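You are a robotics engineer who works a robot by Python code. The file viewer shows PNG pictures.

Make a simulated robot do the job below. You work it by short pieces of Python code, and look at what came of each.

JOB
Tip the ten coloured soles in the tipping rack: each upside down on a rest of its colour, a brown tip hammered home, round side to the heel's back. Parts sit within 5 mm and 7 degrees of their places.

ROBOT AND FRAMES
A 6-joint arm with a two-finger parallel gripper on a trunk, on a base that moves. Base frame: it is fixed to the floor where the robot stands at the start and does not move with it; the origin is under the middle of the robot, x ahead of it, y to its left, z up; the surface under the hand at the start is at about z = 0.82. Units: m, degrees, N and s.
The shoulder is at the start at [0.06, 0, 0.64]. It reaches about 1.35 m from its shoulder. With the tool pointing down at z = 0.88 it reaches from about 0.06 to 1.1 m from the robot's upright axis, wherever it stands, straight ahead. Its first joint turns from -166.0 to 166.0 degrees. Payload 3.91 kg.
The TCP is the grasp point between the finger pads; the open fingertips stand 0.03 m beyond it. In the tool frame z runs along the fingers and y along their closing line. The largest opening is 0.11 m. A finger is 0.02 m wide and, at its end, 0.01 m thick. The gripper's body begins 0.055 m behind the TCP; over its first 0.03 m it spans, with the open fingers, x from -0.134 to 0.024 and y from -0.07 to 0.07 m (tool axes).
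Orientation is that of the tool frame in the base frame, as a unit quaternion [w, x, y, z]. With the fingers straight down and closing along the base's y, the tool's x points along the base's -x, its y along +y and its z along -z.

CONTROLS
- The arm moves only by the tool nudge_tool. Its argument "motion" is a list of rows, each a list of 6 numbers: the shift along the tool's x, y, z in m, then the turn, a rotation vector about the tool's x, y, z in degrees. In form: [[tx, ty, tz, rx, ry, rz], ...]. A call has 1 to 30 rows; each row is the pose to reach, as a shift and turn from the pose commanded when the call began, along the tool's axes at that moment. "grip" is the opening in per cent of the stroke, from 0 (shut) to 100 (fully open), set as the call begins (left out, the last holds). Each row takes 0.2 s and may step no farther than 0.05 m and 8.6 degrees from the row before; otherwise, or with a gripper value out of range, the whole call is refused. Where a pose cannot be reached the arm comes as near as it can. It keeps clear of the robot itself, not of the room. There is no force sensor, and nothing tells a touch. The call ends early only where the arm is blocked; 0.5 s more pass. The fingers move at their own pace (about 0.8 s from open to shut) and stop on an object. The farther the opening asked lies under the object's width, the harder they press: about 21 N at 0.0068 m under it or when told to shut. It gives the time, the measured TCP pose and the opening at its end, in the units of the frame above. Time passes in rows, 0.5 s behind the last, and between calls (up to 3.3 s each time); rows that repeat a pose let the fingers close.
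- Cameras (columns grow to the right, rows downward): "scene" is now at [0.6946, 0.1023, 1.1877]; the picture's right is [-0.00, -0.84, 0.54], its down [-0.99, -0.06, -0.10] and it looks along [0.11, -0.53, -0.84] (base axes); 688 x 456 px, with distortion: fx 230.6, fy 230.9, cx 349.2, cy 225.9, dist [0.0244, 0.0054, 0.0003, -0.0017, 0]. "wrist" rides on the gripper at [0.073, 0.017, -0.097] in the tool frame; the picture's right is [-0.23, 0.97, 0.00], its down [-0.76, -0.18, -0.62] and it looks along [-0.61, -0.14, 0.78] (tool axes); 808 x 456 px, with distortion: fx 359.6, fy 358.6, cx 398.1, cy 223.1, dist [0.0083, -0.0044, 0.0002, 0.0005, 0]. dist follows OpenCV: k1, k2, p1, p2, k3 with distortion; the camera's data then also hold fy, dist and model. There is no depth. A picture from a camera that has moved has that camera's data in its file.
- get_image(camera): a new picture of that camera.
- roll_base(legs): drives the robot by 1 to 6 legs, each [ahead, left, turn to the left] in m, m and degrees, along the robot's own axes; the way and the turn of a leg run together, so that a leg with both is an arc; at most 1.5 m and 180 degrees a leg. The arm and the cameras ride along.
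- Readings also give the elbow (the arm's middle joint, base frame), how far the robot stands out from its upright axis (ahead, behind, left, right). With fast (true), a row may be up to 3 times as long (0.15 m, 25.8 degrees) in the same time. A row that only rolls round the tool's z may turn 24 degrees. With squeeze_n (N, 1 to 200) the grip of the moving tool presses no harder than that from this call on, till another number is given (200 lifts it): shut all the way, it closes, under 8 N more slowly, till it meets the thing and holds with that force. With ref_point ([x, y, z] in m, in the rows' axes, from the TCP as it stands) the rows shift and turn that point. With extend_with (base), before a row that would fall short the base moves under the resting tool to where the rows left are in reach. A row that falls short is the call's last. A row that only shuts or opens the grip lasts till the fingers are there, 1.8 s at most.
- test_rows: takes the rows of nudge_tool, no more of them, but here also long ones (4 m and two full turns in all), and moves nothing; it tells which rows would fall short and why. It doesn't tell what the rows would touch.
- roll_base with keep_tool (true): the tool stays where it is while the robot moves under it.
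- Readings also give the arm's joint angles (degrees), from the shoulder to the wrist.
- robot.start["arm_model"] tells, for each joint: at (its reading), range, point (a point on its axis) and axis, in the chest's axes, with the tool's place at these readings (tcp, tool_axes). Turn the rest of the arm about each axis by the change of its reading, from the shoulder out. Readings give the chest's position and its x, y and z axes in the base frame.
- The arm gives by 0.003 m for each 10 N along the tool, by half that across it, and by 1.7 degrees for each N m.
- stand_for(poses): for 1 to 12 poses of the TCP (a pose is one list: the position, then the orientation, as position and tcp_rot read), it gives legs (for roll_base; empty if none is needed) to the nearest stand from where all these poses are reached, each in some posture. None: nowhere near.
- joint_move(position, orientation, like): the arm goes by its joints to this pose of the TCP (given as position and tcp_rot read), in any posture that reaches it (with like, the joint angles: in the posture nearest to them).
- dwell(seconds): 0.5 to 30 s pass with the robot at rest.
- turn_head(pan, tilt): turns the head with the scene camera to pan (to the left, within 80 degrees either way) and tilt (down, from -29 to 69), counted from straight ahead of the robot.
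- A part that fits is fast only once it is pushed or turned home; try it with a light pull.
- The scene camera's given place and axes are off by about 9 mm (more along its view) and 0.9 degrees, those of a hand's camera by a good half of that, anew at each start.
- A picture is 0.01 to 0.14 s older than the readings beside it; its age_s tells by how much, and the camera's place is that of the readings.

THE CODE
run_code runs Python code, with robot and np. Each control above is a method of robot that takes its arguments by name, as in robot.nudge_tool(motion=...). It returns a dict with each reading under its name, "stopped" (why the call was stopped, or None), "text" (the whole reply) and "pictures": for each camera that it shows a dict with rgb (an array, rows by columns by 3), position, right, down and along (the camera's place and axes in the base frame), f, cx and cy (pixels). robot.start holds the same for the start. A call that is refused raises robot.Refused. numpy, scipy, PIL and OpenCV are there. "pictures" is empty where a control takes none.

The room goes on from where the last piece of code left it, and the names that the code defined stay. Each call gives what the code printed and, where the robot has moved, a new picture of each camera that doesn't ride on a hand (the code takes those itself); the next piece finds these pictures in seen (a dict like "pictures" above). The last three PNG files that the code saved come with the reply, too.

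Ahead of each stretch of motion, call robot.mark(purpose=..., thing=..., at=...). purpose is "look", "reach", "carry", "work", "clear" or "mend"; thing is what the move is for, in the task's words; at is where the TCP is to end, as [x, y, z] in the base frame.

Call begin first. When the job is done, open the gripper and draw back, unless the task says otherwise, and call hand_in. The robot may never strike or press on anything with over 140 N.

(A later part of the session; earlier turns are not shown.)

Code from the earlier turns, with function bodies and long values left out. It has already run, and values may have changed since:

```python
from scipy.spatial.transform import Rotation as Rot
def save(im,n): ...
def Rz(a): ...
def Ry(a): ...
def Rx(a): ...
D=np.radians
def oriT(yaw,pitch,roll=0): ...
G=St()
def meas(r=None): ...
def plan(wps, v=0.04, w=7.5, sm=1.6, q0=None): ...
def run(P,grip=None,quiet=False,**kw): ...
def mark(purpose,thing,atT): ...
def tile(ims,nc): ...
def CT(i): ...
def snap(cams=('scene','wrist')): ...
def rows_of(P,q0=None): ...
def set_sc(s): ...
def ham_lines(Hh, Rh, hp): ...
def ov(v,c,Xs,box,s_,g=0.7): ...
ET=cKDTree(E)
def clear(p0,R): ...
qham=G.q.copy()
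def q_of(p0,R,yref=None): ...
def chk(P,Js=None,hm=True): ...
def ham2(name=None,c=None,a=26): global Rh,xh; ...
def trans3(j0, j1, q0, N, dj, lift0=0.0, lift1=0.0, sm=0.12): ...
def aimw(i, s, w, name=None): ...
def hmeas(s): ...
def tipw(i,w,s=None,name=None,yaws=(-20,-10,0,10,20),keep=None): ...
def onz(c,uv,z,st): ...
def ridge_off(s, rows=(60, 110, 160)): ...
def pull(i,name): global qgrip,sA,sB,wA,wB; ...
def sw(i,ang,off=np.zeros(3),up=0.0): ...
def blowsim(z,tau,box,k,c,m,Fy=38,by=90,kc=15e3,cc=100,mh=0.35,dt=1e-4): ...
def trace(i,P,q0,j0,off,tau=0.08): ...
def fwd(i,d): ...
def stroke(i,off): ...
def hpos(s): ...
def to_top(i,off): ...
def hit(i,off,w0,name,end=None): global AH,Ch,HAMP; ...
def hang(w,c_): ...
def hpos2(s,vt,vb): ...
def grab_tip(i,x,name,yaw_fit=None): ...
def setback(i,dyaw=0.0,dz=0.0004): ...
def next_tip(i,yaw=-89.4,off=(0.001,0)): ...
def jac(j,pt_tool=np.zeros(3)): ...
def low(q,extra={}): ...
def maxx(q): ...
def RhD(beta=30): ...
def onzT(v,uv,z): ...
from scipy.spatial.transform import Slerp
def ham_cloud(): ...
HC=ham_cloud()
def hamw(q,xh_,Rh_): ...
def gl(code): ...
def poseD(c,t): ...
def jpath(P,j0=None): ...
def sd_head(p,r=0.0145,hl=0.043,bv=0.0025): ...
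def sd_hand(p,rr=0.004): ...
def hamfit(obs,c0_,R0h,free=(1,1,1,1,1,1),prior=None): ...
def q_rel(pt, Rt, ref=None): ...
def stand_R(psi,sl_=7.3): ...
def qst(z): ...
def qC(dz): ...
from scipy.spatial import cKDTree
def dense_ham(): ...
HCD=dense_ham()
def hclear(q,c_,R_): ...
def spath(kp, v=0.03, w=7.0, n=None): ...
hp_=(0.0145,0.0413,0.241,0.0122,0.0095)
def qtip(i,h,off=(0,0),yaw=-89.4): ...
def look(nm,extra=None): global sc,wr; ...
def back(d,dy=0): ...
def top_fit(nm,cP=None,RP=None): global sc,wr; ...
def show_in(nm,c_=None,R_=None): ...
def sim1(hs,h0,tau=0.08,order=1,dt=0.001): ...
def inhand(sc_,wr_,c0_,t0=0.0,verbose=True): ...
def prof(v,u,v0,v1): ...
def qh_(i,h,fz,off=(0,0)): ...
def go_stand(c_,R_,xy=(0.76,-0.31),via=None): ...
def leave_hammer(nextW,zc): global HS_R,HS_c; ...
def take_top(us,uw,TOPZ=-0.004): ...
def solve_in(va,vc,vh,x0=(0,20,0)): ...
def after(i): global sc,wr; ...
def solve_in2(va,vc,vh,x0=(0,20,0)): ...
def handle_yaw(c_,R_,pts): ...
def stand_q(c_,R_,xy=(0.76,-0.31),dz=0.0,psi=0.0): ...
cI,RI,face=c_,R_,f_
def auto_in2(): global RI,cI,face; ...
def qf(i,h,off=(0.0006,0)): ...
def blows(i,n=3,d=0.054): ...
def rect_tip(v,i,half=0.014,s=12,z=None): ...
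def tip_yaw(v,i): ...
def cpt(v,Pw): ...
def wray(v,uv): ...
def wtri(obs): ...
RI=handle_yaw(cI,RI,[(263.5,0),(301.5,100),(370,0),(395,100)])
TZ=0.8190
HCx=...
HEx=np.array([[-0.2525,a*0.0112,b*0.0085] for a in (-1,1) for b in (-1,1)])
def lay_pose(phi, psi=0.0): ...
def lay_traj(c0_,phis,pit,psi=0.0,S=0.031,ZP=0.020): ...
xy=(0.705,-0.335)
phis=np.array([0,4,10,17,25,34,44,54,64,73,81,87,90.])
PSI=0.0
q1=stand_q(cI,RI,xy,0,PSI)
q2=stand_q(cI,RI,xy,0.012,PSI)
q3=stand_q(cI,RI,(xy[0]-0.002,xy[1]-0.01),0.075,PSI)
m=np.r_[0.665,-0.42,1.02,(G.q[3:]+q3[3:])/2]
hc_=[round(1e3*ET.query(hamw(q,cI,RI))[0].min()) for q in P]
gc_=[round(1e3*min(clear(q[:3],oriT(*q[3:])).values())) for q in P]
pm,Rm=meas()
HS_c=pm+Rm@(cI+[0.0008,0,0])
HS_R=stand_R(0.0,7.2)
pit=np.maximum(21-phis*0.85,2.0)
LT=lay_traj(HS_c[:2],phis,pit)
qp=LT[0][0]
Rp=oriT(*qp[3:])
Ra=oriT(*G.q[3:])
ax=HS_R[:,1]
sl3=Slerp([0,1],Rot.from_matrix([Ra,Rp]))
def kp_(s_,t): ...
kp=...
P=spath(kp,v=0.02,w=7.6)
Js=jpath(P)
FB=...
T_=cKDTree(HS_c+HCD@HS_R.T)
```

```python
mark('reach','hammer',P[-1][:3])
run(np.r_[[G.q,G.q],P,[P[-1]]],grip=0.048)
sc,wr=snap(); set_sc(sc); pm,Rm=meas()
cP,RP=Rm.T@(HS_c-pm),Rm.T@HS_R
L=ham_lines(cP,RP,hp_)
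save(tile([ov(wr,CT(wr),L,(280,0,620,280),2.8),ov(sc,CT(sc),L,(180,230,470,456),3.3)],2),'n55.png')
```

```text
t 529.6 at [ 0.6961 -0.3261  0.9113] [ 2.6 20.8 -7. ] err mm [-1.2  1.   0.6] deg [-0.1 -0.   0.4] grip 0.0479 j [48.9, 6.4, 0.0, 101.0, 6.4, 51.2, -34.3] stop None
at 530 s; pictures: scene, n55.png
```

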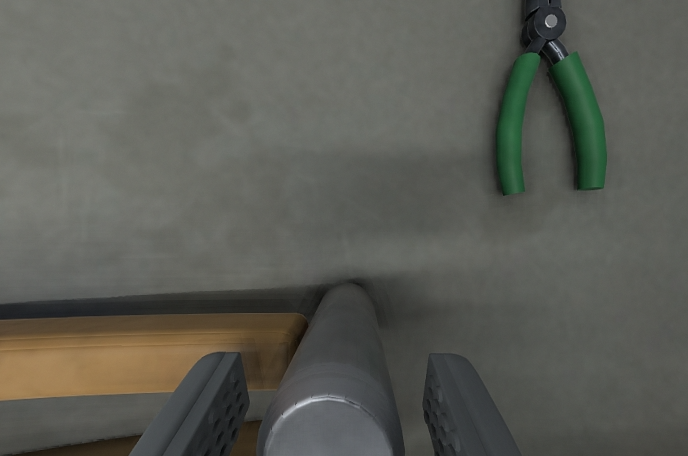

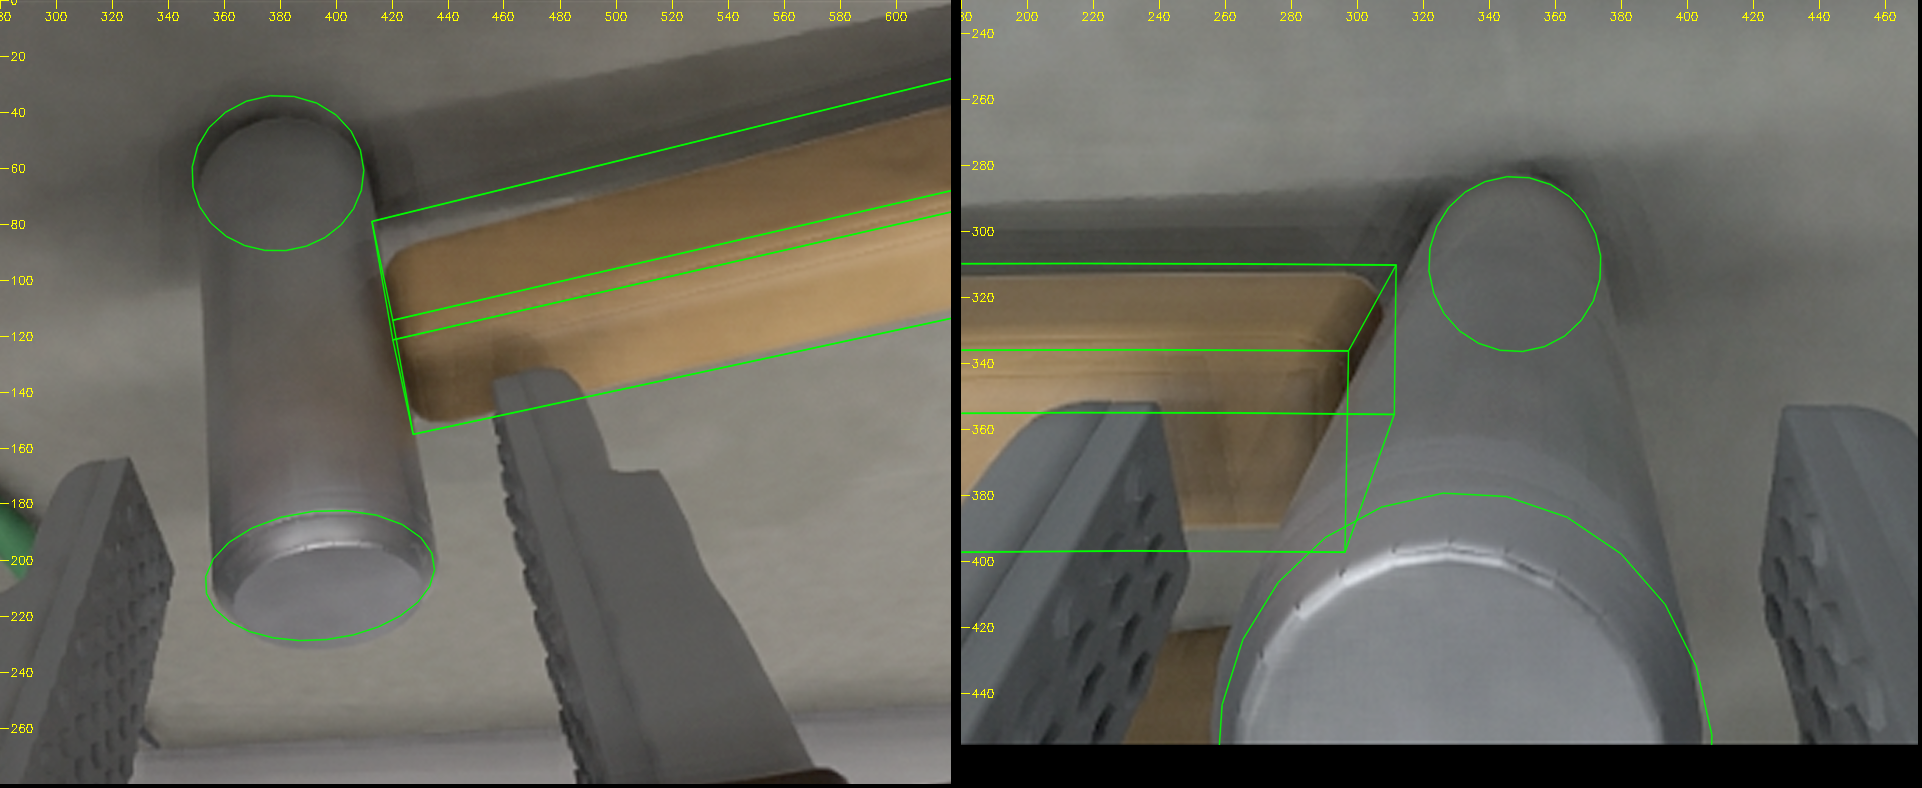

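```python
QL=np.array([l[0] for l in LT]); QL[:,0]+=0.0008
q0_=QL[0].copy(); q0_[2]+=0.001
run([q0_]*5,grip=0,squeeze_n=12)
mark('carry','hammer',QL[-1][:3])
run(QL[1:8])
def show_lt(k,nm):
    global sc,wr
    sc,wr=snap(); set_sc(sc); pm,Rm=meas()
    c,R_=LT[k][1],LT[k][2]; L=ham_lines(Rm.T@(c-pm),Rm.T@R_,hp_)
    save(tile([ov(wr,CT(wr),L,(280,0,620,280),2.8),ov(sc,CT(sc),L,(180,230,470,456),3.3)],2),nm)
show_lt(7,'n56.png')
```

```text
t 531.1 at [ 0.6953 -0.3268  0.9134] [ 2.7 20.8 -7.1] err mm [-2.   0.5  1.6] deg [ 0.1 -0.   0.3] grip 0.0289 j [49.0, 6.4, 0.0, 100.9, 6.5, 51.2, -34.4] stop None
t 533.0 at [ 0.7656 -0.3326  0.8925] [ 0.1  1.7 -4.7] err mm [-1.2  0.7  0.9] deg [-0.1 -0.3 -0.2] grip 0.0283 j [44.6, 18.4, 0.0, 85.5, -3.5, 72.3, -24.7] stop None
at 533 s; pictures: scene, n56.png
```

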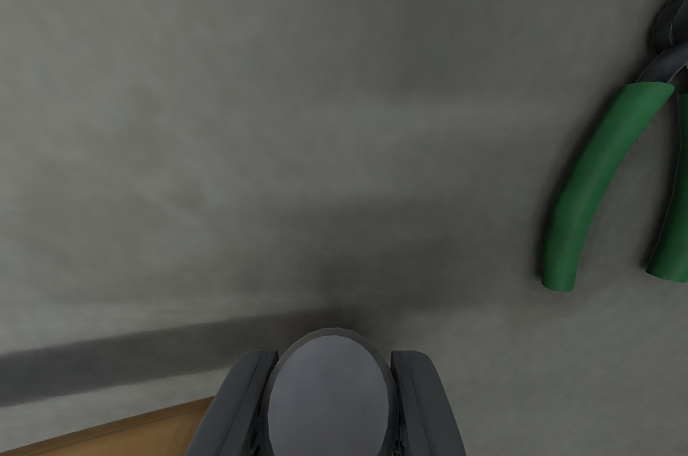

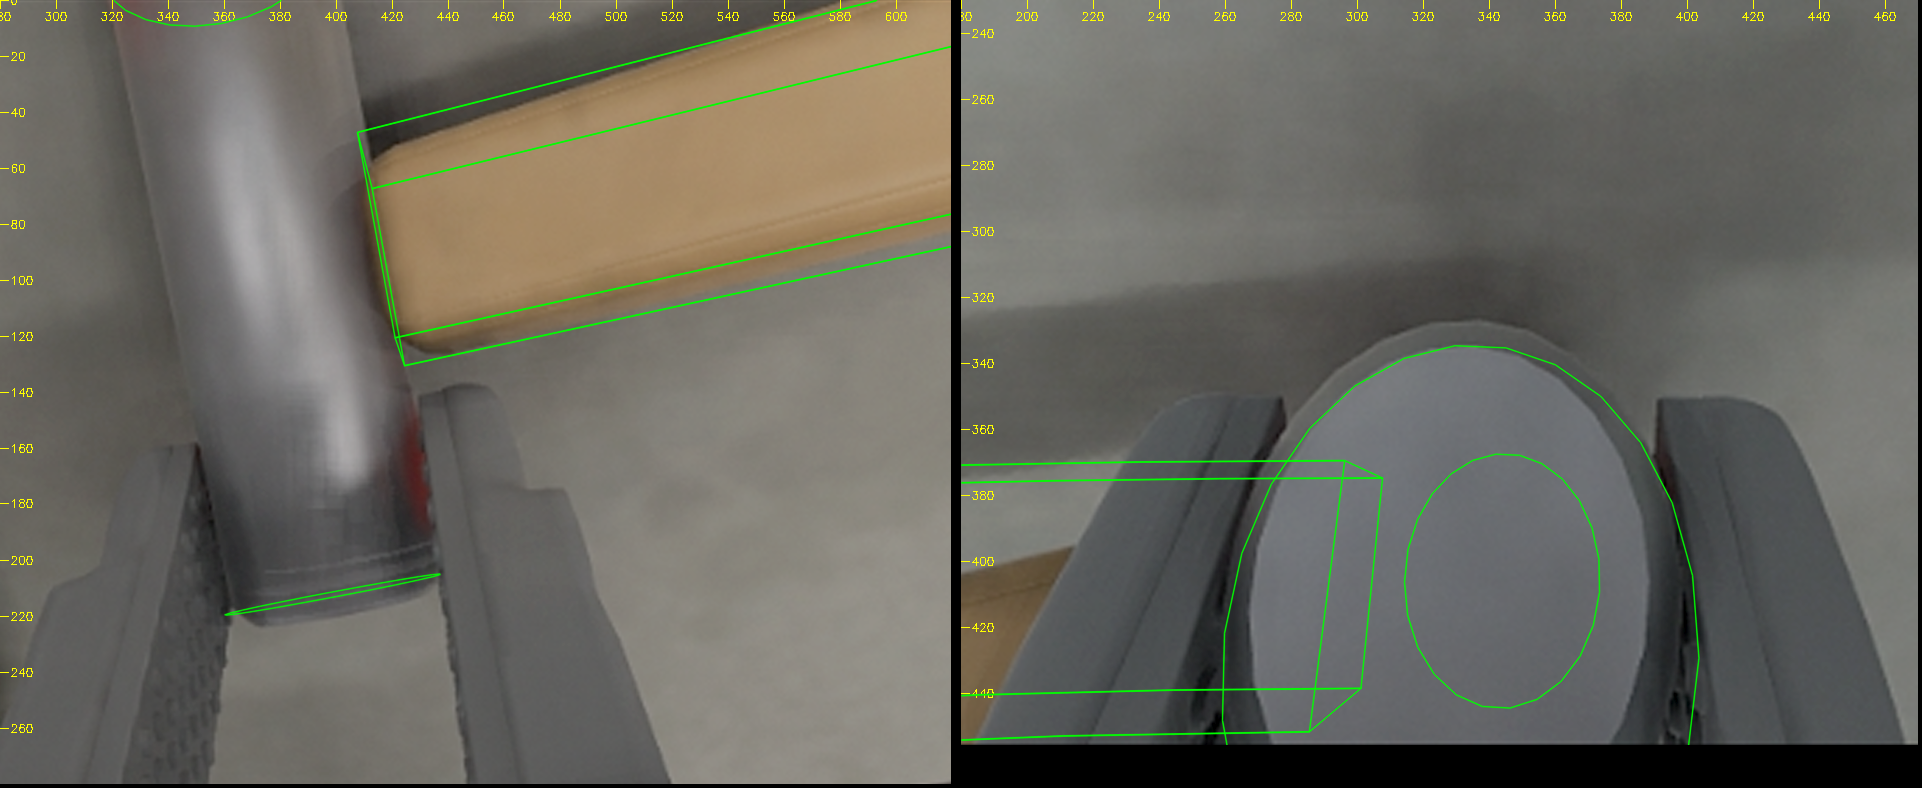

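```python
def sd_head(p,r=0.0145,hl=0.0418,bv=0.0025):
    a=np.hypot(p[...,0],p[...,2])-r; b=np.abs(p[...,1])-hl
    d=np.maximum(a,b); return np.maximum(d,(a+b+bv)/np.sqrt(2))
cs,cw=CT(sc),CT(wr); pm,Rm=meas()
obs=[(cs,u,'hand') for u in [(0,446),(100,421.5),(180,403.5),(212,396)]]
obs+=[(cs,u,'head') for u in [(335,327),(300,339),(368,343),(384,363)]]
obs+=[(cs,u,'face+') for u in [(333,335),(268,415),(388,410),(286,360),(372,358)]]
obs+=[(cw,u,'head') for u in [(319,0),(334,80),(348,150),(402,0),(408,35),(400,220)]]
obs+=[(cw,u,'hand') for u in [(430,50),(500,26),(578,0),(450,126),(540,102),(618,83)]]
c_,R_=hamfit(obs,Rm.T@(LT[7][1]-pm),Rm.T@LT[7][2])
print(np.round(c_,4)); print(np.round(pm+Rm@c_,4)); print(np.round(Rm@R_,3)); print('plan',np.round(LT[7][2],3))
h=pm+(c_+HC@R_.T)@Rm.T; print('end',np.round(h[-4:],3),'min z',h[:,2].min())
L=ham_lines(c_,R_,hp_)
save(tile([ov(wr,cw,L,(280,0,808,280),1.9),ov(sc,cs,L,(0,230,470,456),2.0)],2),'n57.png')
```

```text
fit [-1.   0.5  1.   1.2  0.7 -0.3] res [ 0.2 -3.9 -7.8 -8.3  0.2 -0.2 -0.1 -0.   0.1 -0.3  0.4 -0.1  0.2 -0.6  0.2  0.5  0.8  0.4  1.6 -0.6  1.1  2.6  1.  -0.1 -0.4]
[ 0.0242 -0.0001  0.0395]
[ 0.7426 -0.3359  0.8524]
[[ 0.004  0.816 -0.578]
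 [-0.995  0.062  0.08 ]
 [ 0.101  0.575  0.812]]
plan [[ 0.     0.809 -0.588]
 [-0.997  0.047  0.064]
 [ 0.079  0.586  0.806]]
end [[ 0.746 -0.08   0.841]
 [ 0.757 -0.081  0.826]
 [ 0.727 -0.081  0.827]
 [ 0.737 -0.083  0.812]] min z 0.8124891414166093
at 533 s; pictures: none, as the robot has not moved
```

```python
for a_ in (-25,-12,12,25):
    c_,R_=hamfit(obs,Rm.T@(LT[7][1]-pm),Rm.T@LT[7][2]@Ry(D(a_)))
    h=pm+(c_+HC@R_.T)@Rm.T
    print(a_,np.round(pm+Rm@c_,4),np.round(Rm@R_[:,0],3),np.round(Rm@R_[:,1],3),'end',np.round(h[-4:].mean(0),3))
```

```text
fit [  0.6   0.9  -2.1 -19.1   5.8 -12.2] res [-0.2 -5.1 -8.4 -6.4  0.5 -0.   0.1  0.1 -0.  -0.4  0.4 -0.3  0.1 -1.5 -0.4  0.3  0.3  0.   0.3 -1.   1.   2.7  1.3  0.  -0.5]
-25 [ 0.741  -0.3353  0.8555] [-0.013 -0.993  0.119] [0.864 0.049 0.501] end [ 0.744 -0.081  0.825]
fit [-0.7  0.6  0.8 -8.7  1.3 -6.7] res [ 0.2 -4.  -7.9 -8.1  0.2 -0.2 -0.1 -0.   0.  -0.3  0.4 -0.1  0.2 -0.6  0.2  0.5  0.7  0.3  1.6 -0.7  1.   2.6  1.1 -0.  -0.4]
-12 [ 0.7424 -0.3358  0.8527] [ 0.001 -0.995  0.102] [0.822 0.059 0.567] end [ 0.742 -0.081  0.827]
fit [-1.8  0.6 -0.5  2.   1.1  1. ] res [ 0.2 -0.  -0.3 -0.2  0.4 -0.1 -0.2 -0.2  0.2 -0.5 -0.  -0.   0.1 -0.2  0.2  0.3  0.3  0.1 -0.  -0.5 -0.2 -0.   0.  -0.4 -0.2]
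12 [ 0.7434 -0.3356  0.854 ] [ 0.101 -0.993 -0.059] [0.82  0.049 0.57 ] end [ 0.718 -0.081  0.869]
fit [-1.8  0.6 -0.5 12.8  1.1  8.2] res [ 0.2 -0.  -0.3 -0.2  0.4 -0.1 -0.2 -0.2  0.2 -0.5 -0.  -0.   0.1 -0.2  0.2  0.3  0.3  0.1 -0.  -0.5 -0.2  0.   0.  -0.4 -0.2]
25 [ 0.7434 -0.3356  0.854 ] [ 0.1   -0.993 -0.058] [0.821 0.049 0.569] end [ 0.718 -0.081  0.869]
at 533 s; pictures: none, as the robot has not moved
```

```python
piv=lambda q:q[:3]+oriT(*q[3:])[:,2]*0.020
Q2=[]
for k,q in enumerate(QL[8:]):
    p=piv(q); q=q.copy(); q[5]=-7.5 if k<3 else (-6.5 if k==3 else -6.0); q[:3]=p-oriT(*q[3:])[:,2]*0.020; Q2.append(q)
Q2[-1][2]+=0.0005
print([low(q)['fing'] for q in Q2])
run(np.r_[Q2,[Q2[-1]]])
show_lt(12,'n58.png')
```

```text
[0.849, 0.839, 0.83, 0.824, 0.821]
t 534.4 at [ 0.7855 -0.3355  0.858 ] [ 0.1  1.9 -6.1] err mm [-2.2  0.6  4.1] deg [ 0.  -0.1 -0.1] grip 0.0284 j [43.8, 20.8, 0.0, 85.8, -5.1, 68.9, -23.1] stop None
at 534 s; pictures: scene, n58.png
```

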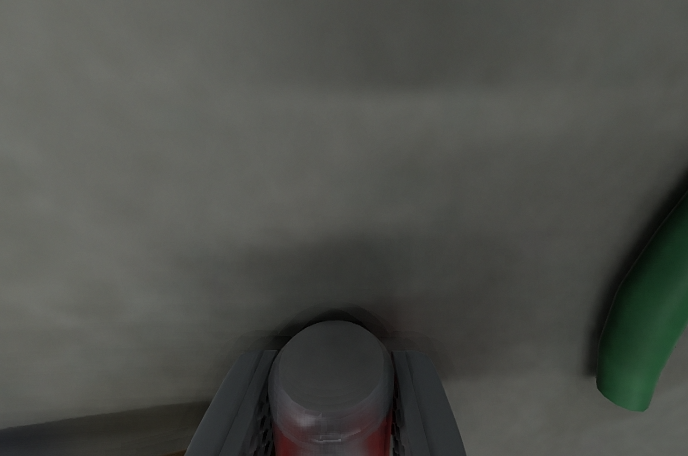

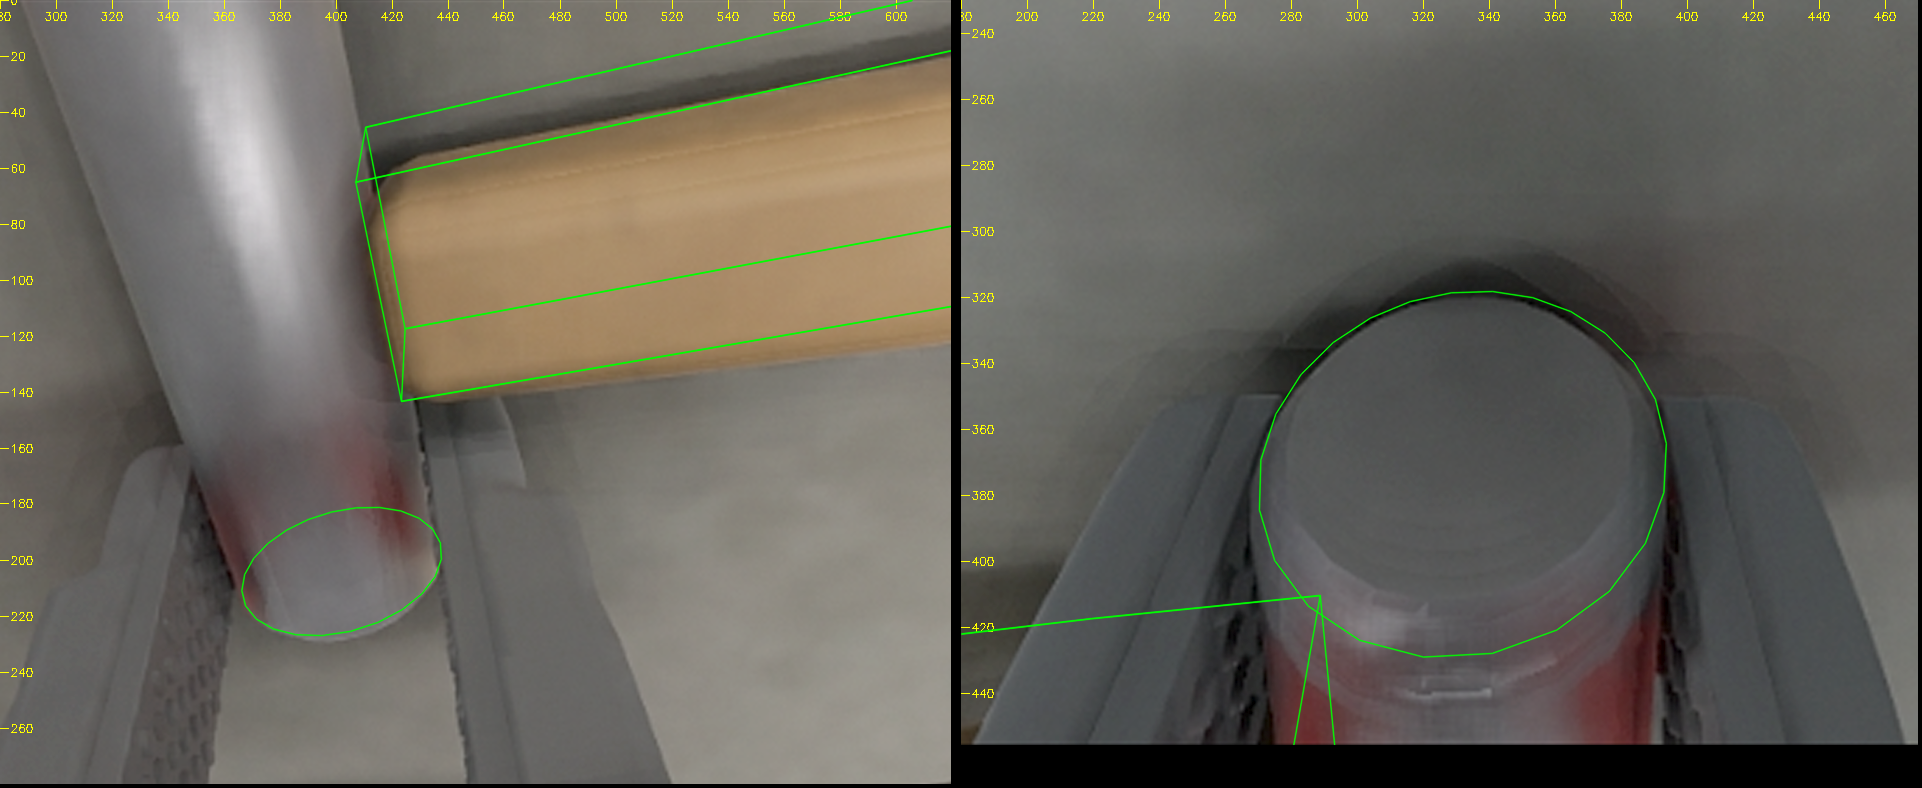

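```python
q=G.q.copy(); q[2]+=0.003
run([q]*4,grip=0,squeeze_n=2)
show_lt(12,'n59.png')
```

```text
t 535.8 at [ 0.7871 -0.3354  0.8579] [ 0.1  1.9 -6. ] err mm [-0.7  0.7  1. ] deg [ 0.  -0.1  0. ] grip 0.0288 j [43.8, 20.7, 0.0, 85.8, -5.0, 69.0, -23.0] stop None
at 536 s; pictures: scene, n59.png
```

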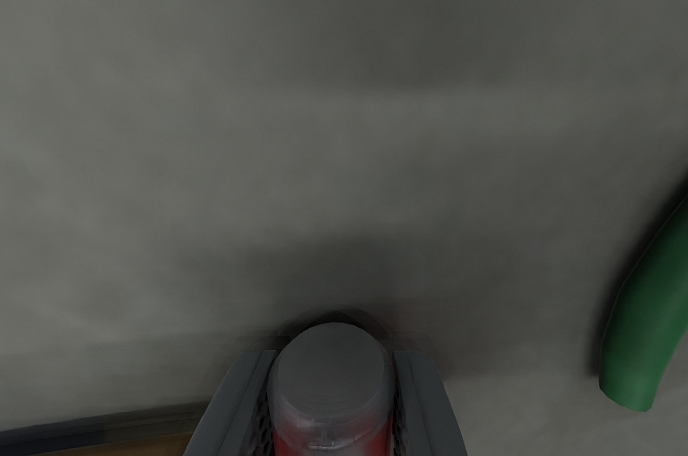

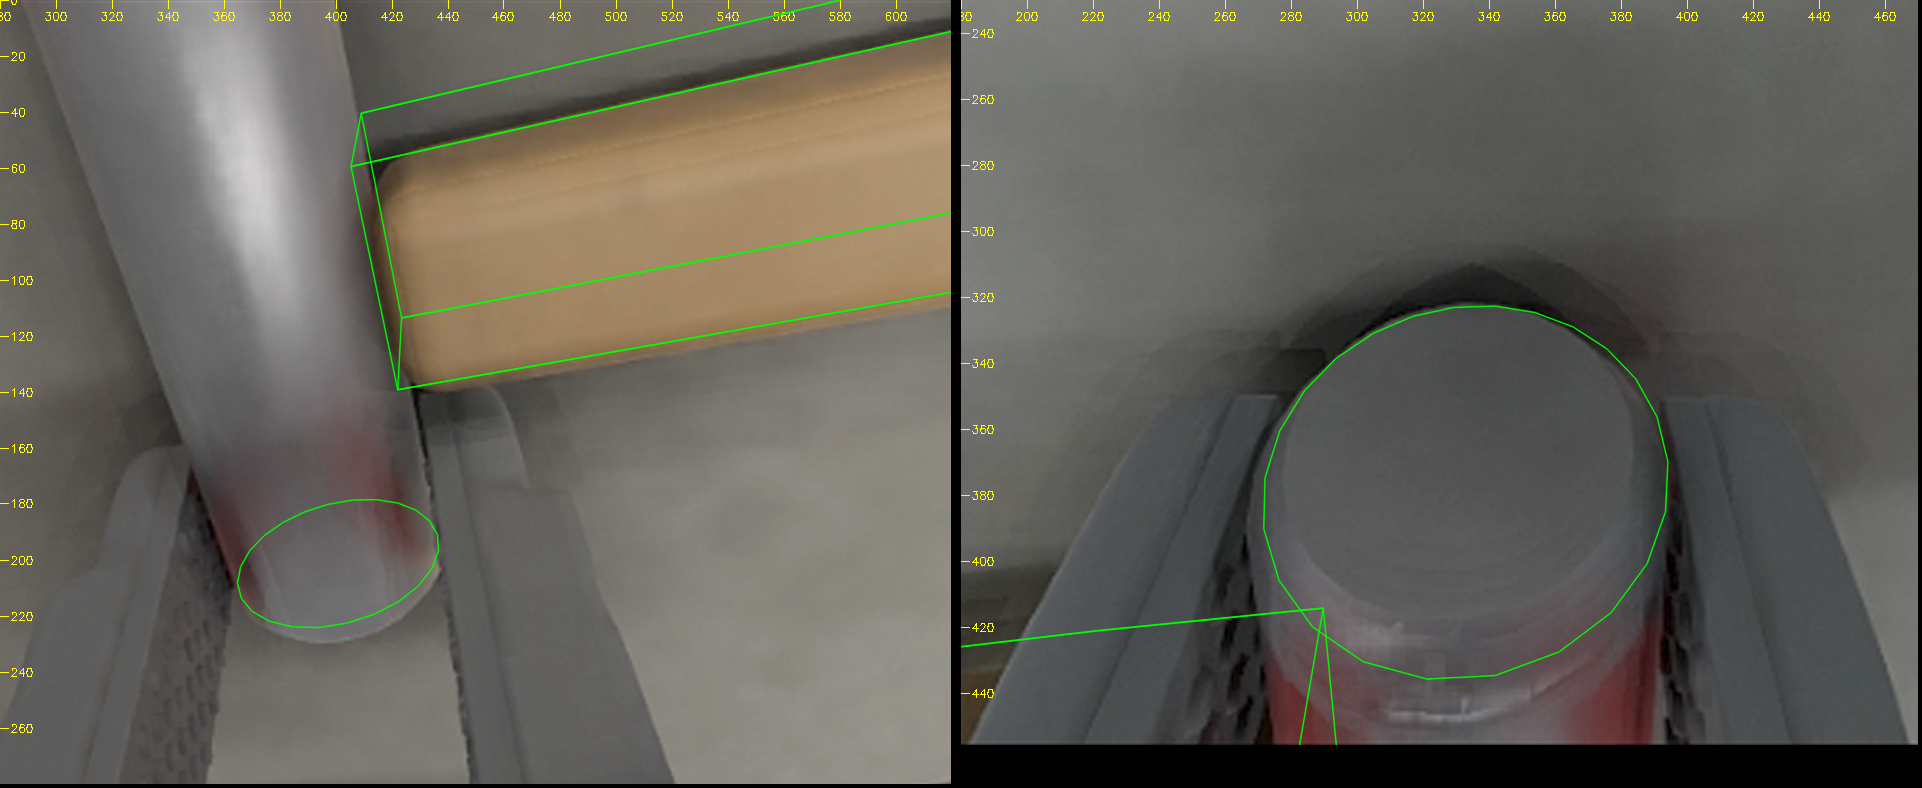

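```python
HS_c=np.array([0.7575,-0.3380,0.8335]); HS_R=lay_pose(90)[0]
def qhandle(c,psi=0.0,back=0.0):
    q=np.r_[c+Rz(-D(psi))@np.array([0,0.050,0.0205]),-90-psi,30,0]; q[:3]-=oriT(*q[3:])[:,2]*back; return q
qh=qhandle(HS_c,0,0.045); Ra=oriT(*G.q[3:]); Rb=oriT(*qh[3:]); sl4=Slerp([0,1],Rot.from_matrix([Ra,Rb]))
kp=[(G.q[:3].copy(),Ra),(G.q[:3]+[-0.002,0.002,0.03],sl4(0.03).as_matrix()),(np.array([0.775,-0.315,0.915]),sl4(0.3).as_matrix()),(np.array([0.762,-0.275,0.915]),sl4(0.75).as_matrix()),(qh[:3],Rb)]
P=spath(kp,v=0.025,w=7.6); Js=jpath(P); chk(P,Js,hm=False)
T_=cKDTree(HS_c+HCD@HS_R.T); FB2=FB.copy(); FB2[:,1]-=np.sign(FB[:,1])*0.002
fc=[round(1e3*T_.query(q[:3]+FB2@oriT(*q[3:]).T)[0].min(),1) for q in P]; print(fc,[maxx(q) for q in P])
assert min(fc)>3.5
mark('reach','hammer',qhandle(HS_c)[:3])
run(np.r_[[G.q,G.q],P,[P[-1]]],grip=0.044,squeeze_n=200)
sc,wr=snap(); set_sc(sc); pm,Rm=meas()
cP,RP=Rm.T@(HS_c-pm),Rm.T@HS_R
L=ham_lines(cP,RP,hp_)
save(tile([ov(wr,CT(wr),L,(250,0,590,280),2.8),ov(sc,CT(sc),L,(200,150,490,456),2.55)],2),'n60.png')
```

```text
[ 0.787 -0.335  0.869 -1.038  2.334 -6.215] head 28 step 13 1.2 [ 44.  21.   0.  85.  -5.  70. -22.]
[ 0.785 -0.332  0.888 -4.993  3.595 -6.95 ] head 29 step 19 4.3 [ 43.  20.  -0.  84.  -6.  70. -18.]
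[  0.782  -0.327   0.898 -11.63    5.822  -7.987] head 33 step 12 7.2 [ 43.  19.   0.  85.  -7.  69. -10.]
[  0.778  -0.321   0.907 -18.635   8.288  -8.798] head 38 step 11 7.6 [42. 18.  0. 86. -9. 68. -1.]
[  0.775  -0.315   0.913 -25.655  10.834  -9.304] head 43 step 10 7.6 [ 41.  16.  -0.  87. -11.  67.   8.]
[  0.773  -0.308   0.915 -32.72   13.422  -9.49 ] head 51 step 8 7.6 [ 41.  16.   0.  88. -13.  65.  17.]
[  0.77   -0.3     0.915 -39.861  16.013  -9.346] head 60 step 8 7.6 [ 40.  15.   0.  90. -16.  64.  26.]
[  0.768  -0.293   0.915 -47.109  18.565  -8.862] head 69 step 8 7.6 [ 38.  14.   0.  91. -18.  64.  36.]
[  0.765  -0.286   0.915 -54.496  21.039  -8.029] head 80 step 8 7.6 [ 37.  14.   0.  92. -21.  64.  45.]
[  0.763  -0.278   0.915 -62.049  23.389  -6.842] wcam 90 step 8 7.6 [ 36.  13.   0.  92. -24.  64.  55.]
[  0.761  -0.273   0.911 -69.791  25.572  -5.302] fing 89 step 7 7.6 [ 35.  13.   0.  93. -26.  65.  64.]
[  0.76   -0.27    0.904 -77.739  27.544  -3.417] body 85 step 8 7.6 [ 35.  14.   0.  94. -29.  65.  73.]
[  0.758  -0.267   0.897 -85.895  29.26   -1.204] body 79 step 8 7.6 [ 34.  14.   0.  94. -31.  66.  83.]
[  0.758  -0.266   0.893 -90.     30.     -0.   ] body 76 step 4 3.7 [ 34.  14.   0.  95. -32.  67.  87.]
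[np.float64(7.1), np.float64(15.7), np.float64(24.1), np.float64(31.5), np.float64(37.9), np.float64(40.2), np.float64(40.5), np.float64(40.8), np.float64(41.2), np.float64(41.4), np.float64(38.4), np.float64(32.3), np.float64(26.1), np.float64(23.1)] [0.905, 0.904, 0.901, 0.897, 0.891, 0.883, 0.875, 0.864, 0.853, 0.84, 0.827, 0.819, 0.819, 0.821]
t 540.2 at [ 0.7542 -0.265   0.8944] [-89.7  29.7  -0.2] err mm [-3.3  0.5  1.4] deg [ 0.3 -0.3 -0.2] grip 0.0437 j [33.7, 13.6, 0.0, 94.8, -31.5, 66.6, 86.7] stop None
at 540 s; pictures: scene, n60.png
```

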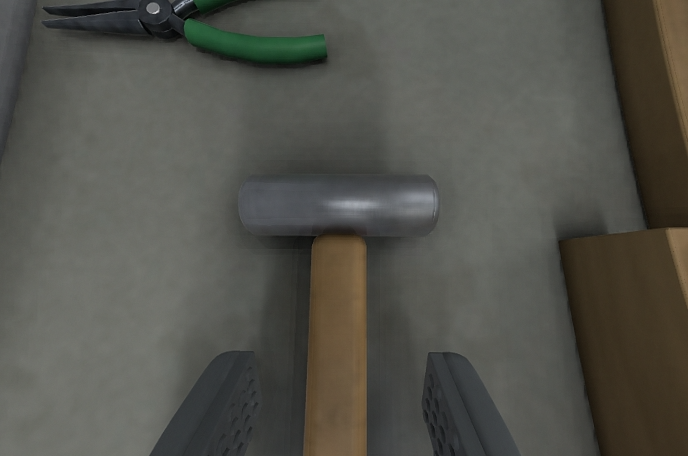

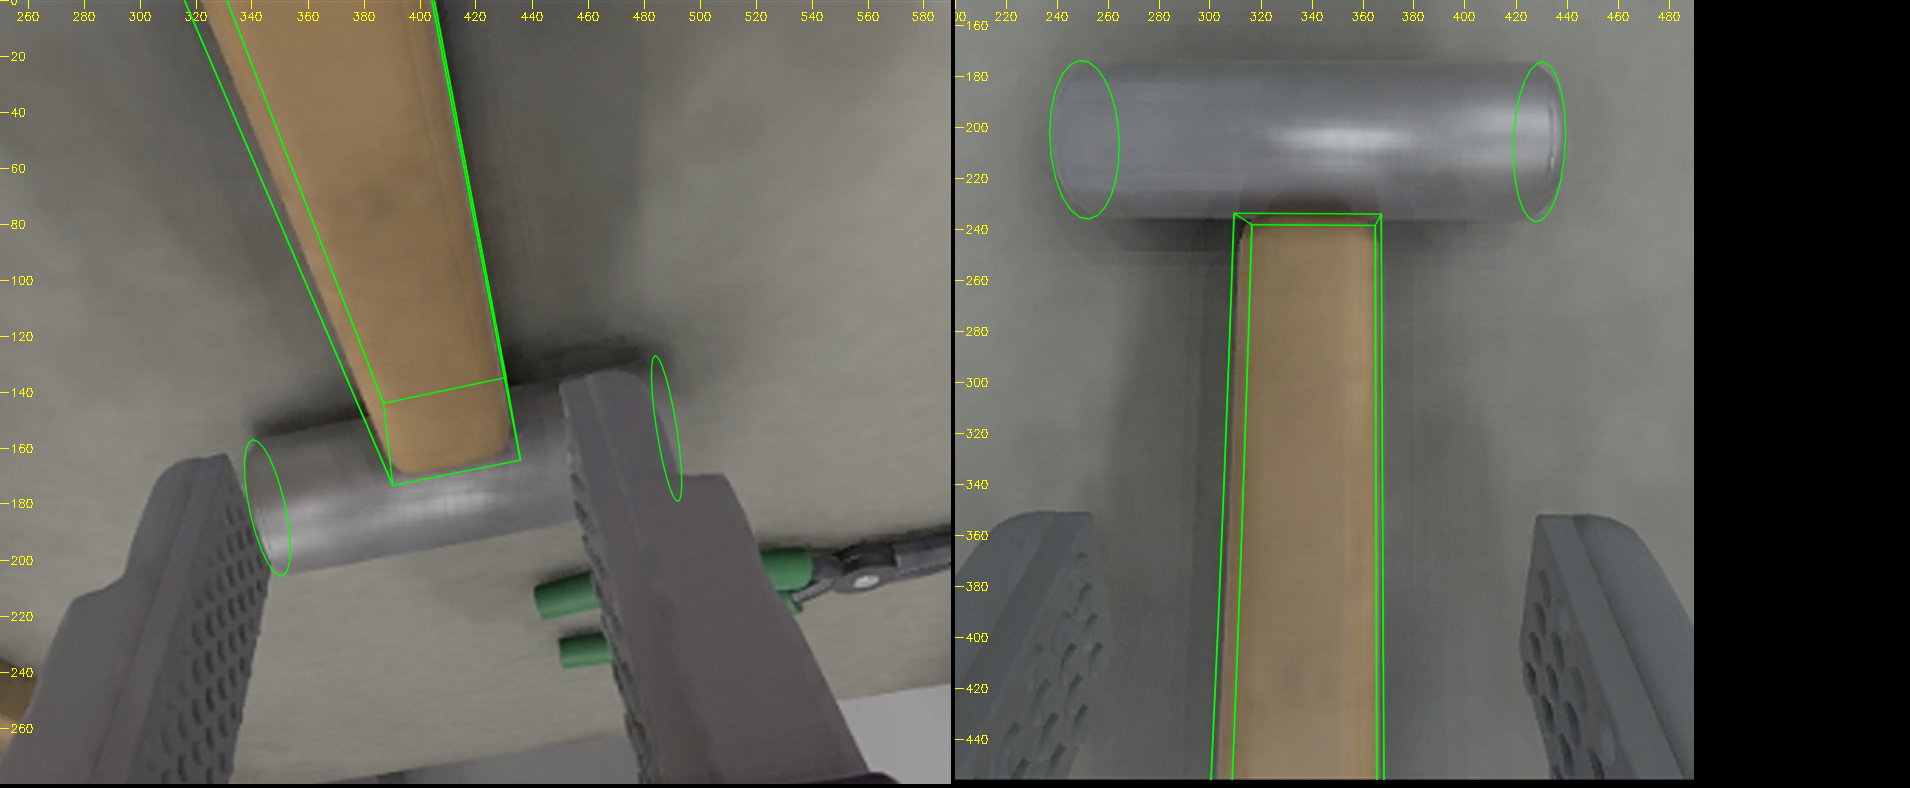

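```python
qg=qhandle(HS_c,0,0); qg[1]-=0.004; qg[0]+=0.0018; qg[2]-=0.001
print(qg,low(qg))
run(np.r_[plan([qg],v=0.018),[qg]])
sc,wr=snap(); set_sc(sc); pm,Rm=meas()
cP,RP=Rm.T@(HS_c-pm),Rm.T@HS_R; print(cP)
L=ham_lines(cP,RP,hp_)
save(tile([ov(wr,CT(wr),L,(250,0,590,280),2.8),ov(sc,CT(sc),L,(160,150,520,456),2.55)],2),'n61.png')
```

```text
[  0.7593  -0.292    0.853  -90.      30.       0.    ] {'fing': 0.822, 'body': 0.889, 'neck': 0.906, 'wrist': 0.967, 'head': 0.882, 'wcam': 0.868}
t 541.7 at [ 0.7575 -0.291   0.8532] [-89.6  29.7  -0.1] err mm [-1.8  1.   0.2] deg [ 0.4 -0.3 -0.1] grip 0.0437 j [35.7, 15.5, 0.0, 96.6, -32.4, 62.4, 87.0] stop None
[-0.031  -0.0003  0.0404]
at 542 s; pictures: scene, n61.png
```

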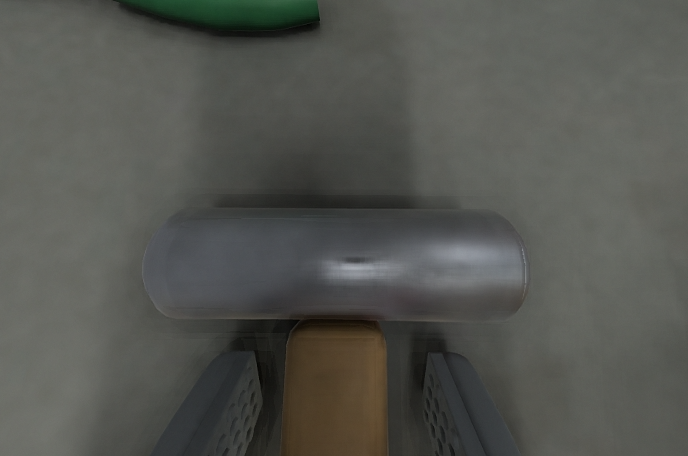

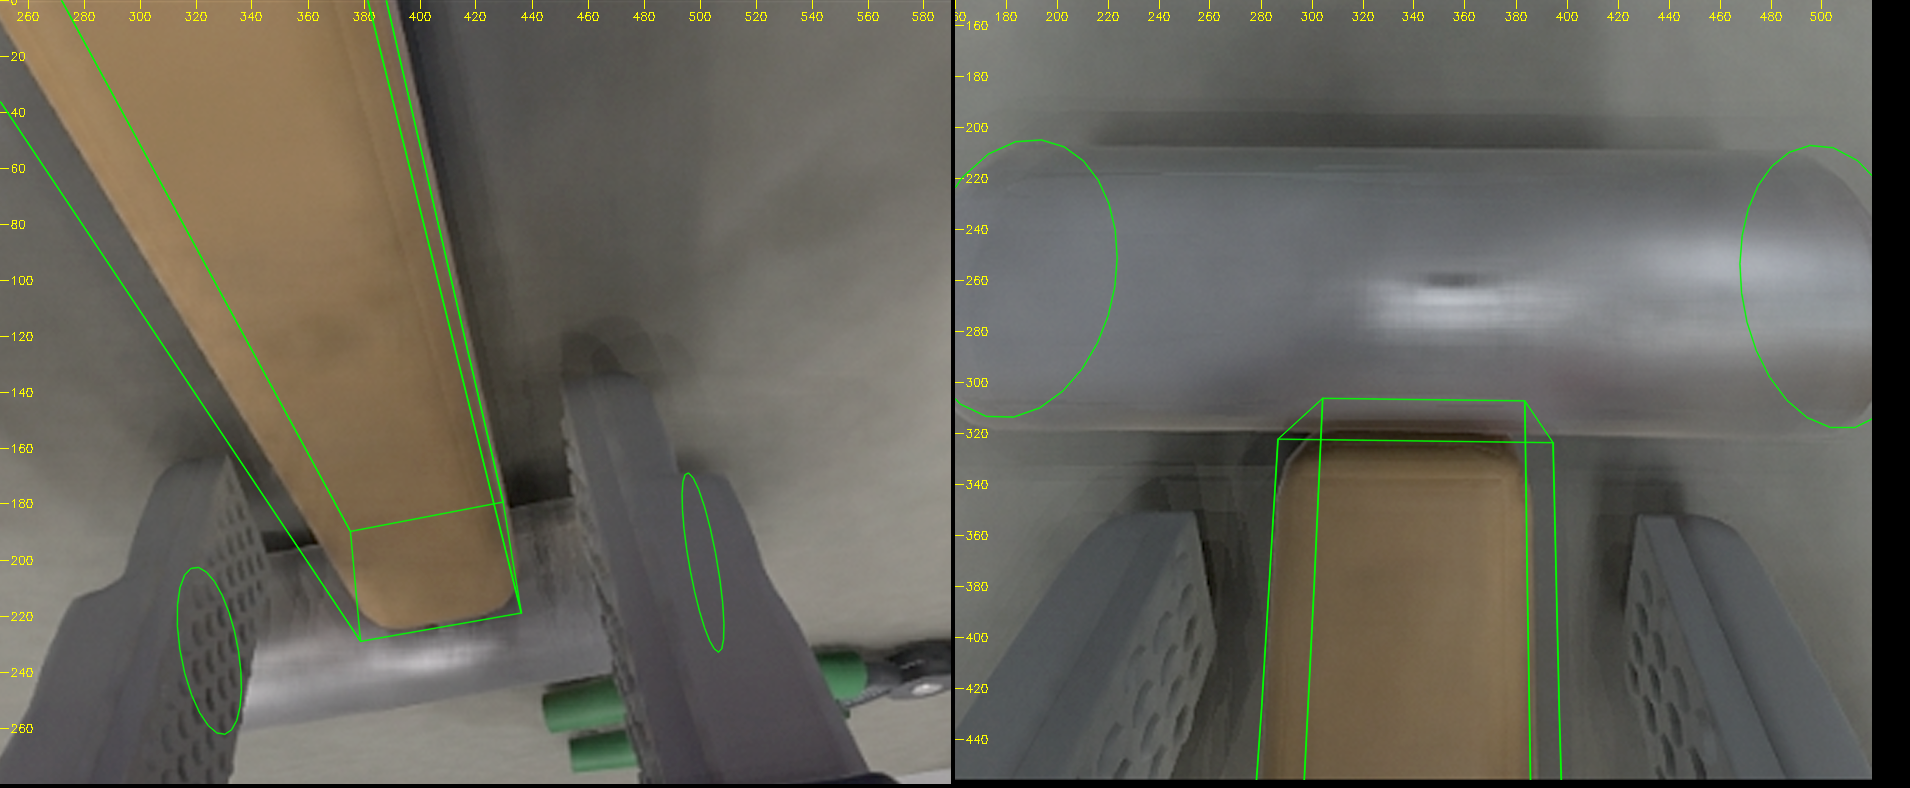

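```python
q=G.q.copy(); q[0]+=0.0005
run([q]*3,grip=0)
cH=np.array([-0.0305,0.0,0.0404]); RH=RP.copy()
Ra=oriT(*G.q[3:]); c0=G.q[:3]+Ra@cH
def kph(c,yaw):
    R_=oriT(yaw,30,0); return (np.array(c)-R_@cH,R_)
kp=[(G.q[:3].copy(),Ra),kph(c0+[0.003,-0.003,0.03],-89),kph([0.80,-0.39,0.885],-75),kph([0.85,-0.46,0.885],-48),kph([0.878,-0.52,0.88],-20),kph([0.89,-0.547,0.865],-1),kph([0.893,-0.550,0.845],0.5)]
P=spath(kp,v=0.025,w=7.0); Js=jpath(P); chk(P,Js,hm=False)
for q in P:
    h=hamw(q,cH,RH); Rq=oriT(*q[3:]); xm=(q[:3]+np.array([[-0.134,y_,z_] for y_ in(-0.04,0.04) for z_ in (-0.085,-0.02)])@Rq.T)[:,0].max()
    print(np.round(h[-4:].mean(0),3),round(h[:,2].min(),3),round(h[:,0].max(),3),round(1e3*ET.query(h)[0].min()),maxx(q),round(xm,3))
print(maxx(qham),(qham[:3]+np.array([[-0.134,y_,z_] for y_ in(-0.04,0.04) for z_ in (-0.085,-0.02)])@oriT(*qham[3:]).T)[:,0].max())
```

```text
t 542.6 at [ 0.7577 -0.291   0.8537] [-89.7  29.8  -0.3] err mm [-2.1  1.   0.7] deg [ 0.3 -0.2 -0.3] grip 0.0238 j [35.7, 15.6, 0.0, 96.5, -32.3, 62.6, 87.0] stop None
[  0.761  -0.293   0.865 -89.604  30.      0.   ] body 62 step 12 0.4 [ 36.  16.  -0.  95. -32.  63.  86.]
[  0.765  -0.301   0.883 -87.27   30.      0.   ] body 74 step 21 2.3 [ 36.  16.  -0.  94. -32.  63.  83.]
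[  0.774  -0.319   0.893 -82.352  30.      0.   ] body 84 step 22 4.9 [ 38.  16.   0.  92. -31.  61.  76.]
[  0.784  -0.338   0.901 -76.829  30.      0.   ] body 94 step 23 5.5 [ 39.  16.   0.  91. -29.  59.  69.]
[  0.793  -0.358   0.905 -70.72   30.      0.   ] head 84 step 22 6.1 [ 41.  17.   0.  89. -27.  56.  61.]
[  0.8    -0.377   0.905 -64.161  30.     -0.   ] head 71 step 21 6.6 [ 43.  18.   0.  89. -24.  53.  52.]
[  0.808  -0.397   0.905 -57.59   30.     -0.   ] head 58 step 21 6.6 [ 44.  18.   0.  88. -20.  50.  42.]
[  0.815  -0.416   0.905 -51.019  30.      0.   ] head 47 step 21 6.6 [ 46.  19.   0.  86. -16.  48.  32.]
[  0.821  -0.435   0.904 -44.448  30.     -0.   ] head 37 step 20 6.6 [ 48.  20.   0.  85. -11.  46.  21.]
[  0.824  -0.454   0.903 -37.877  30.      0.   ] head 32 step 19 6.6 [50. 21.  0. 83. -5. 46.  9.]
[  0.828  -0.472   0.902 -31.306  30.     -0.   ] head 25 step 19 6.6 [52. 23. -0. 82.  1. 46. -2.]
[  0.832  -0.491   0.901 -24.735  30.      0.   ] head 23 step 19 6.6 [ 53.  24.   0.  80.   7.  47. -13.]
[  0.835  -0.508   0.898 -18.164  30.     -0.   ] head 18 step 18 6.6 [ 55.  26.   0.  77.  12.  49. -23.]
[  0.838  -0.523   0.893 -11.594  30.     -0.   ] head 18 step 16 6.6 [ 56.  27.   0.  75.  16.  51. -33.]
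[ 0.841 -0.537  0.888 -5.095 30.    -0.   ] head 19 step 16 6.5 [ 58.  29.   0.  73.  20.  54. -42.]
[ 0.845 -0.548  0.876 -0.396 30.    -0.   ] head 16 step 16 4.7 [ 59.  31.   0.  71.  22.  56. -48.]
[ 0.846 -0.55   0.865  0.5   30.    -0.   ] head 14 step 11 0.9 [ 59.  32.   0.  72.  23.  55. -50.]
[ 0.761 -0.084  0.839] 0.83 0.804 74 0.824 0.801
[ 0.757 -0.092  0.857] 0.848 0.811 79 0.824 0.81
[ 0.748 -0.111  0.867] 0.858 0.825 91 0.831 0.828
[ 0.738 -0.134  0.875] 0.866 0.84 82 0.839 0.847
[ 0.725 -0.16   0.879] 0.87 0.854 69 0.849 0.866
[ 0.711 -0.188  0.879] 0.87 0.866 55 0.863 0.883
[ 0.697 -0.219  0.879] 0.87 0.877 42 0.876 0.898
[ 0.685 -0.253  0.879] 0.87 0.887 31 0.887 0.913
[ 0.672 -0.288  0.878] 0.869 0.895 19 0.896 0.924
[ 0.66  -0.324  0.877] 0.868 0.899 9 0.903 0.933
[ 0.65  -0.362  0.876] 0.867 0.903 25 0.908 0.939
[ 0.642 -0.402  0.875] 0.866 0.905 28 0.912 0.945
[ 0.637 -0.441  0.872] 0.863 0.907 27 0.915 0.948
[ 0.634 -0.479  0.867] 0.858 0.907 27 0.916 0.95
[ 0.633 -0.517  0.862] 0.853 0.906 28 0.917 0.951
[ 0.635 -0.545  0.85 ] 0.841 0.906 27 0.918 0.951
[ 0.637 -0.551  0.839] 0.83 0.908 27 0.919 0.953
0.923 0.9563833401165165
at 543 s; pictures: scene
```

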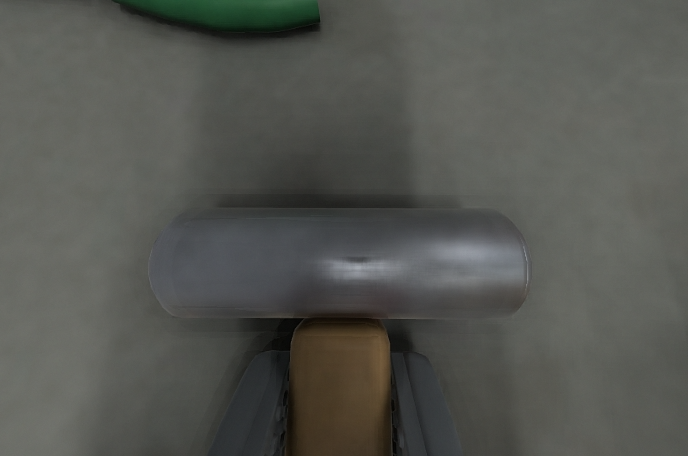

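```python
kp=[(G.q[:3].copy(),Ra),kph(c0+[0.003,-0.003,0.032],-89.5),kph([0.80,-0.395,0.895],-80),kph([0.845,-0.47,0.90],-55),kph([0.868,-0.525,0.89],-25),kph([0.881,-0.547,0.868],-3),kph([0.885,-0.550,0.848],0.5)]
P=spath(kp,v=0.025,w=7.0)
hc_=[round(1e3*ET.query(hamw(q,cH,RH))[0].min()) for q in P]; print(len(P),hc_,[maxx(q) for q in P])
assert min(hc_)>=17
mark('carry','hammer',P[-1][:3]-[0,0,0.014])
run(np.r_[P,[P[-1]]])
sc,wr=snap(); set_sc(sc)
L=ham_lines(cH,RH,hp_)
save(tile([ov(wr,CT(wr),L,(230,0,590,280),2.6),ov(sc,CT(sc),L,(130,150,560,456),2.3)],2),'n62.png')
```

```text
17 [74, 79, 93, 96, 83, 69, 57, 47, 31, 15, 24, 35, 29, 26, 22, 26, 34] [0.824, 0.827, 0.833, 0.842, 0.85, 0.859, 0.873, 0.885, 0.893, 0.898, 0.902, 0.905, 0.907, 0.909, 0.909, 0.91, 0.911]
Traceback (most recent call last):
  File "code338", line 4, in <module>
    assert min(hc_)>=17
           ^^^^^^^^^^^^
AssertionError
at 543 s; pictures: none, as the robot has not moved
```

```python
kp=[(G.q[:3].copy(),Ra),kph(c0+[0.003,-0.003,0.032],-89.5),kph([0.80,-0.40,0.897],-82),kph([0.848,-0.485,0.91],-58),kph([0.870,-0.535,0.897],-27),kph([0.881,-0.548,0.87],-3),kph([0.885,-0.550,0.848],0.5)]
P=spath(kp,v=0.026,w=7.2)
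hc_=[round(1e3*ET.query(hamw(q,cH,RH))[0].min()) for q in P]; print(len(P),hc_,[maxx(q) for q in P])
assert min(hc_)>=19
mark('carry','hammer',P[-1][:3]-[0,0,0.014])
run(np.r_[P,[P[-1]]])
sc,wr=snap(); set_sc(sc)
L=ham_lines(cH,RH,hp_)
save(tile([ov(wr,CT(wr),L,(230,0,590,280),2.6),ov(sc,CT(sc),L,(130,150,560,456),2.3)],2),'n62.png')
```

```text
18 [74, 79, 93, 98, 85, 73, 60, 49, 40, 37, 30, 31, 30, 31, 28, 23, 26, 34] [0.824, 0.827, 0.833, 0.843, 0.851, 0.857, 0.87, 0.883, 0.893, 0.899, 0.903, 0.906, 0.909, 0.91, 0.911, 0.91, 0.91, 0.911]
t 546.7 at [ 0.8372 -0.5507  0.8689] [ 0.5 30.   0.1] err mm [-1.2 -0.3  1.2] deg [ 0.  -0.   0.1] grip 0.0238 j [59.1, 30.0, 0.0, 73.0, 23.4, 55.3, -50.4] stop None
at 547 s; pictures: scene, n62.png
```

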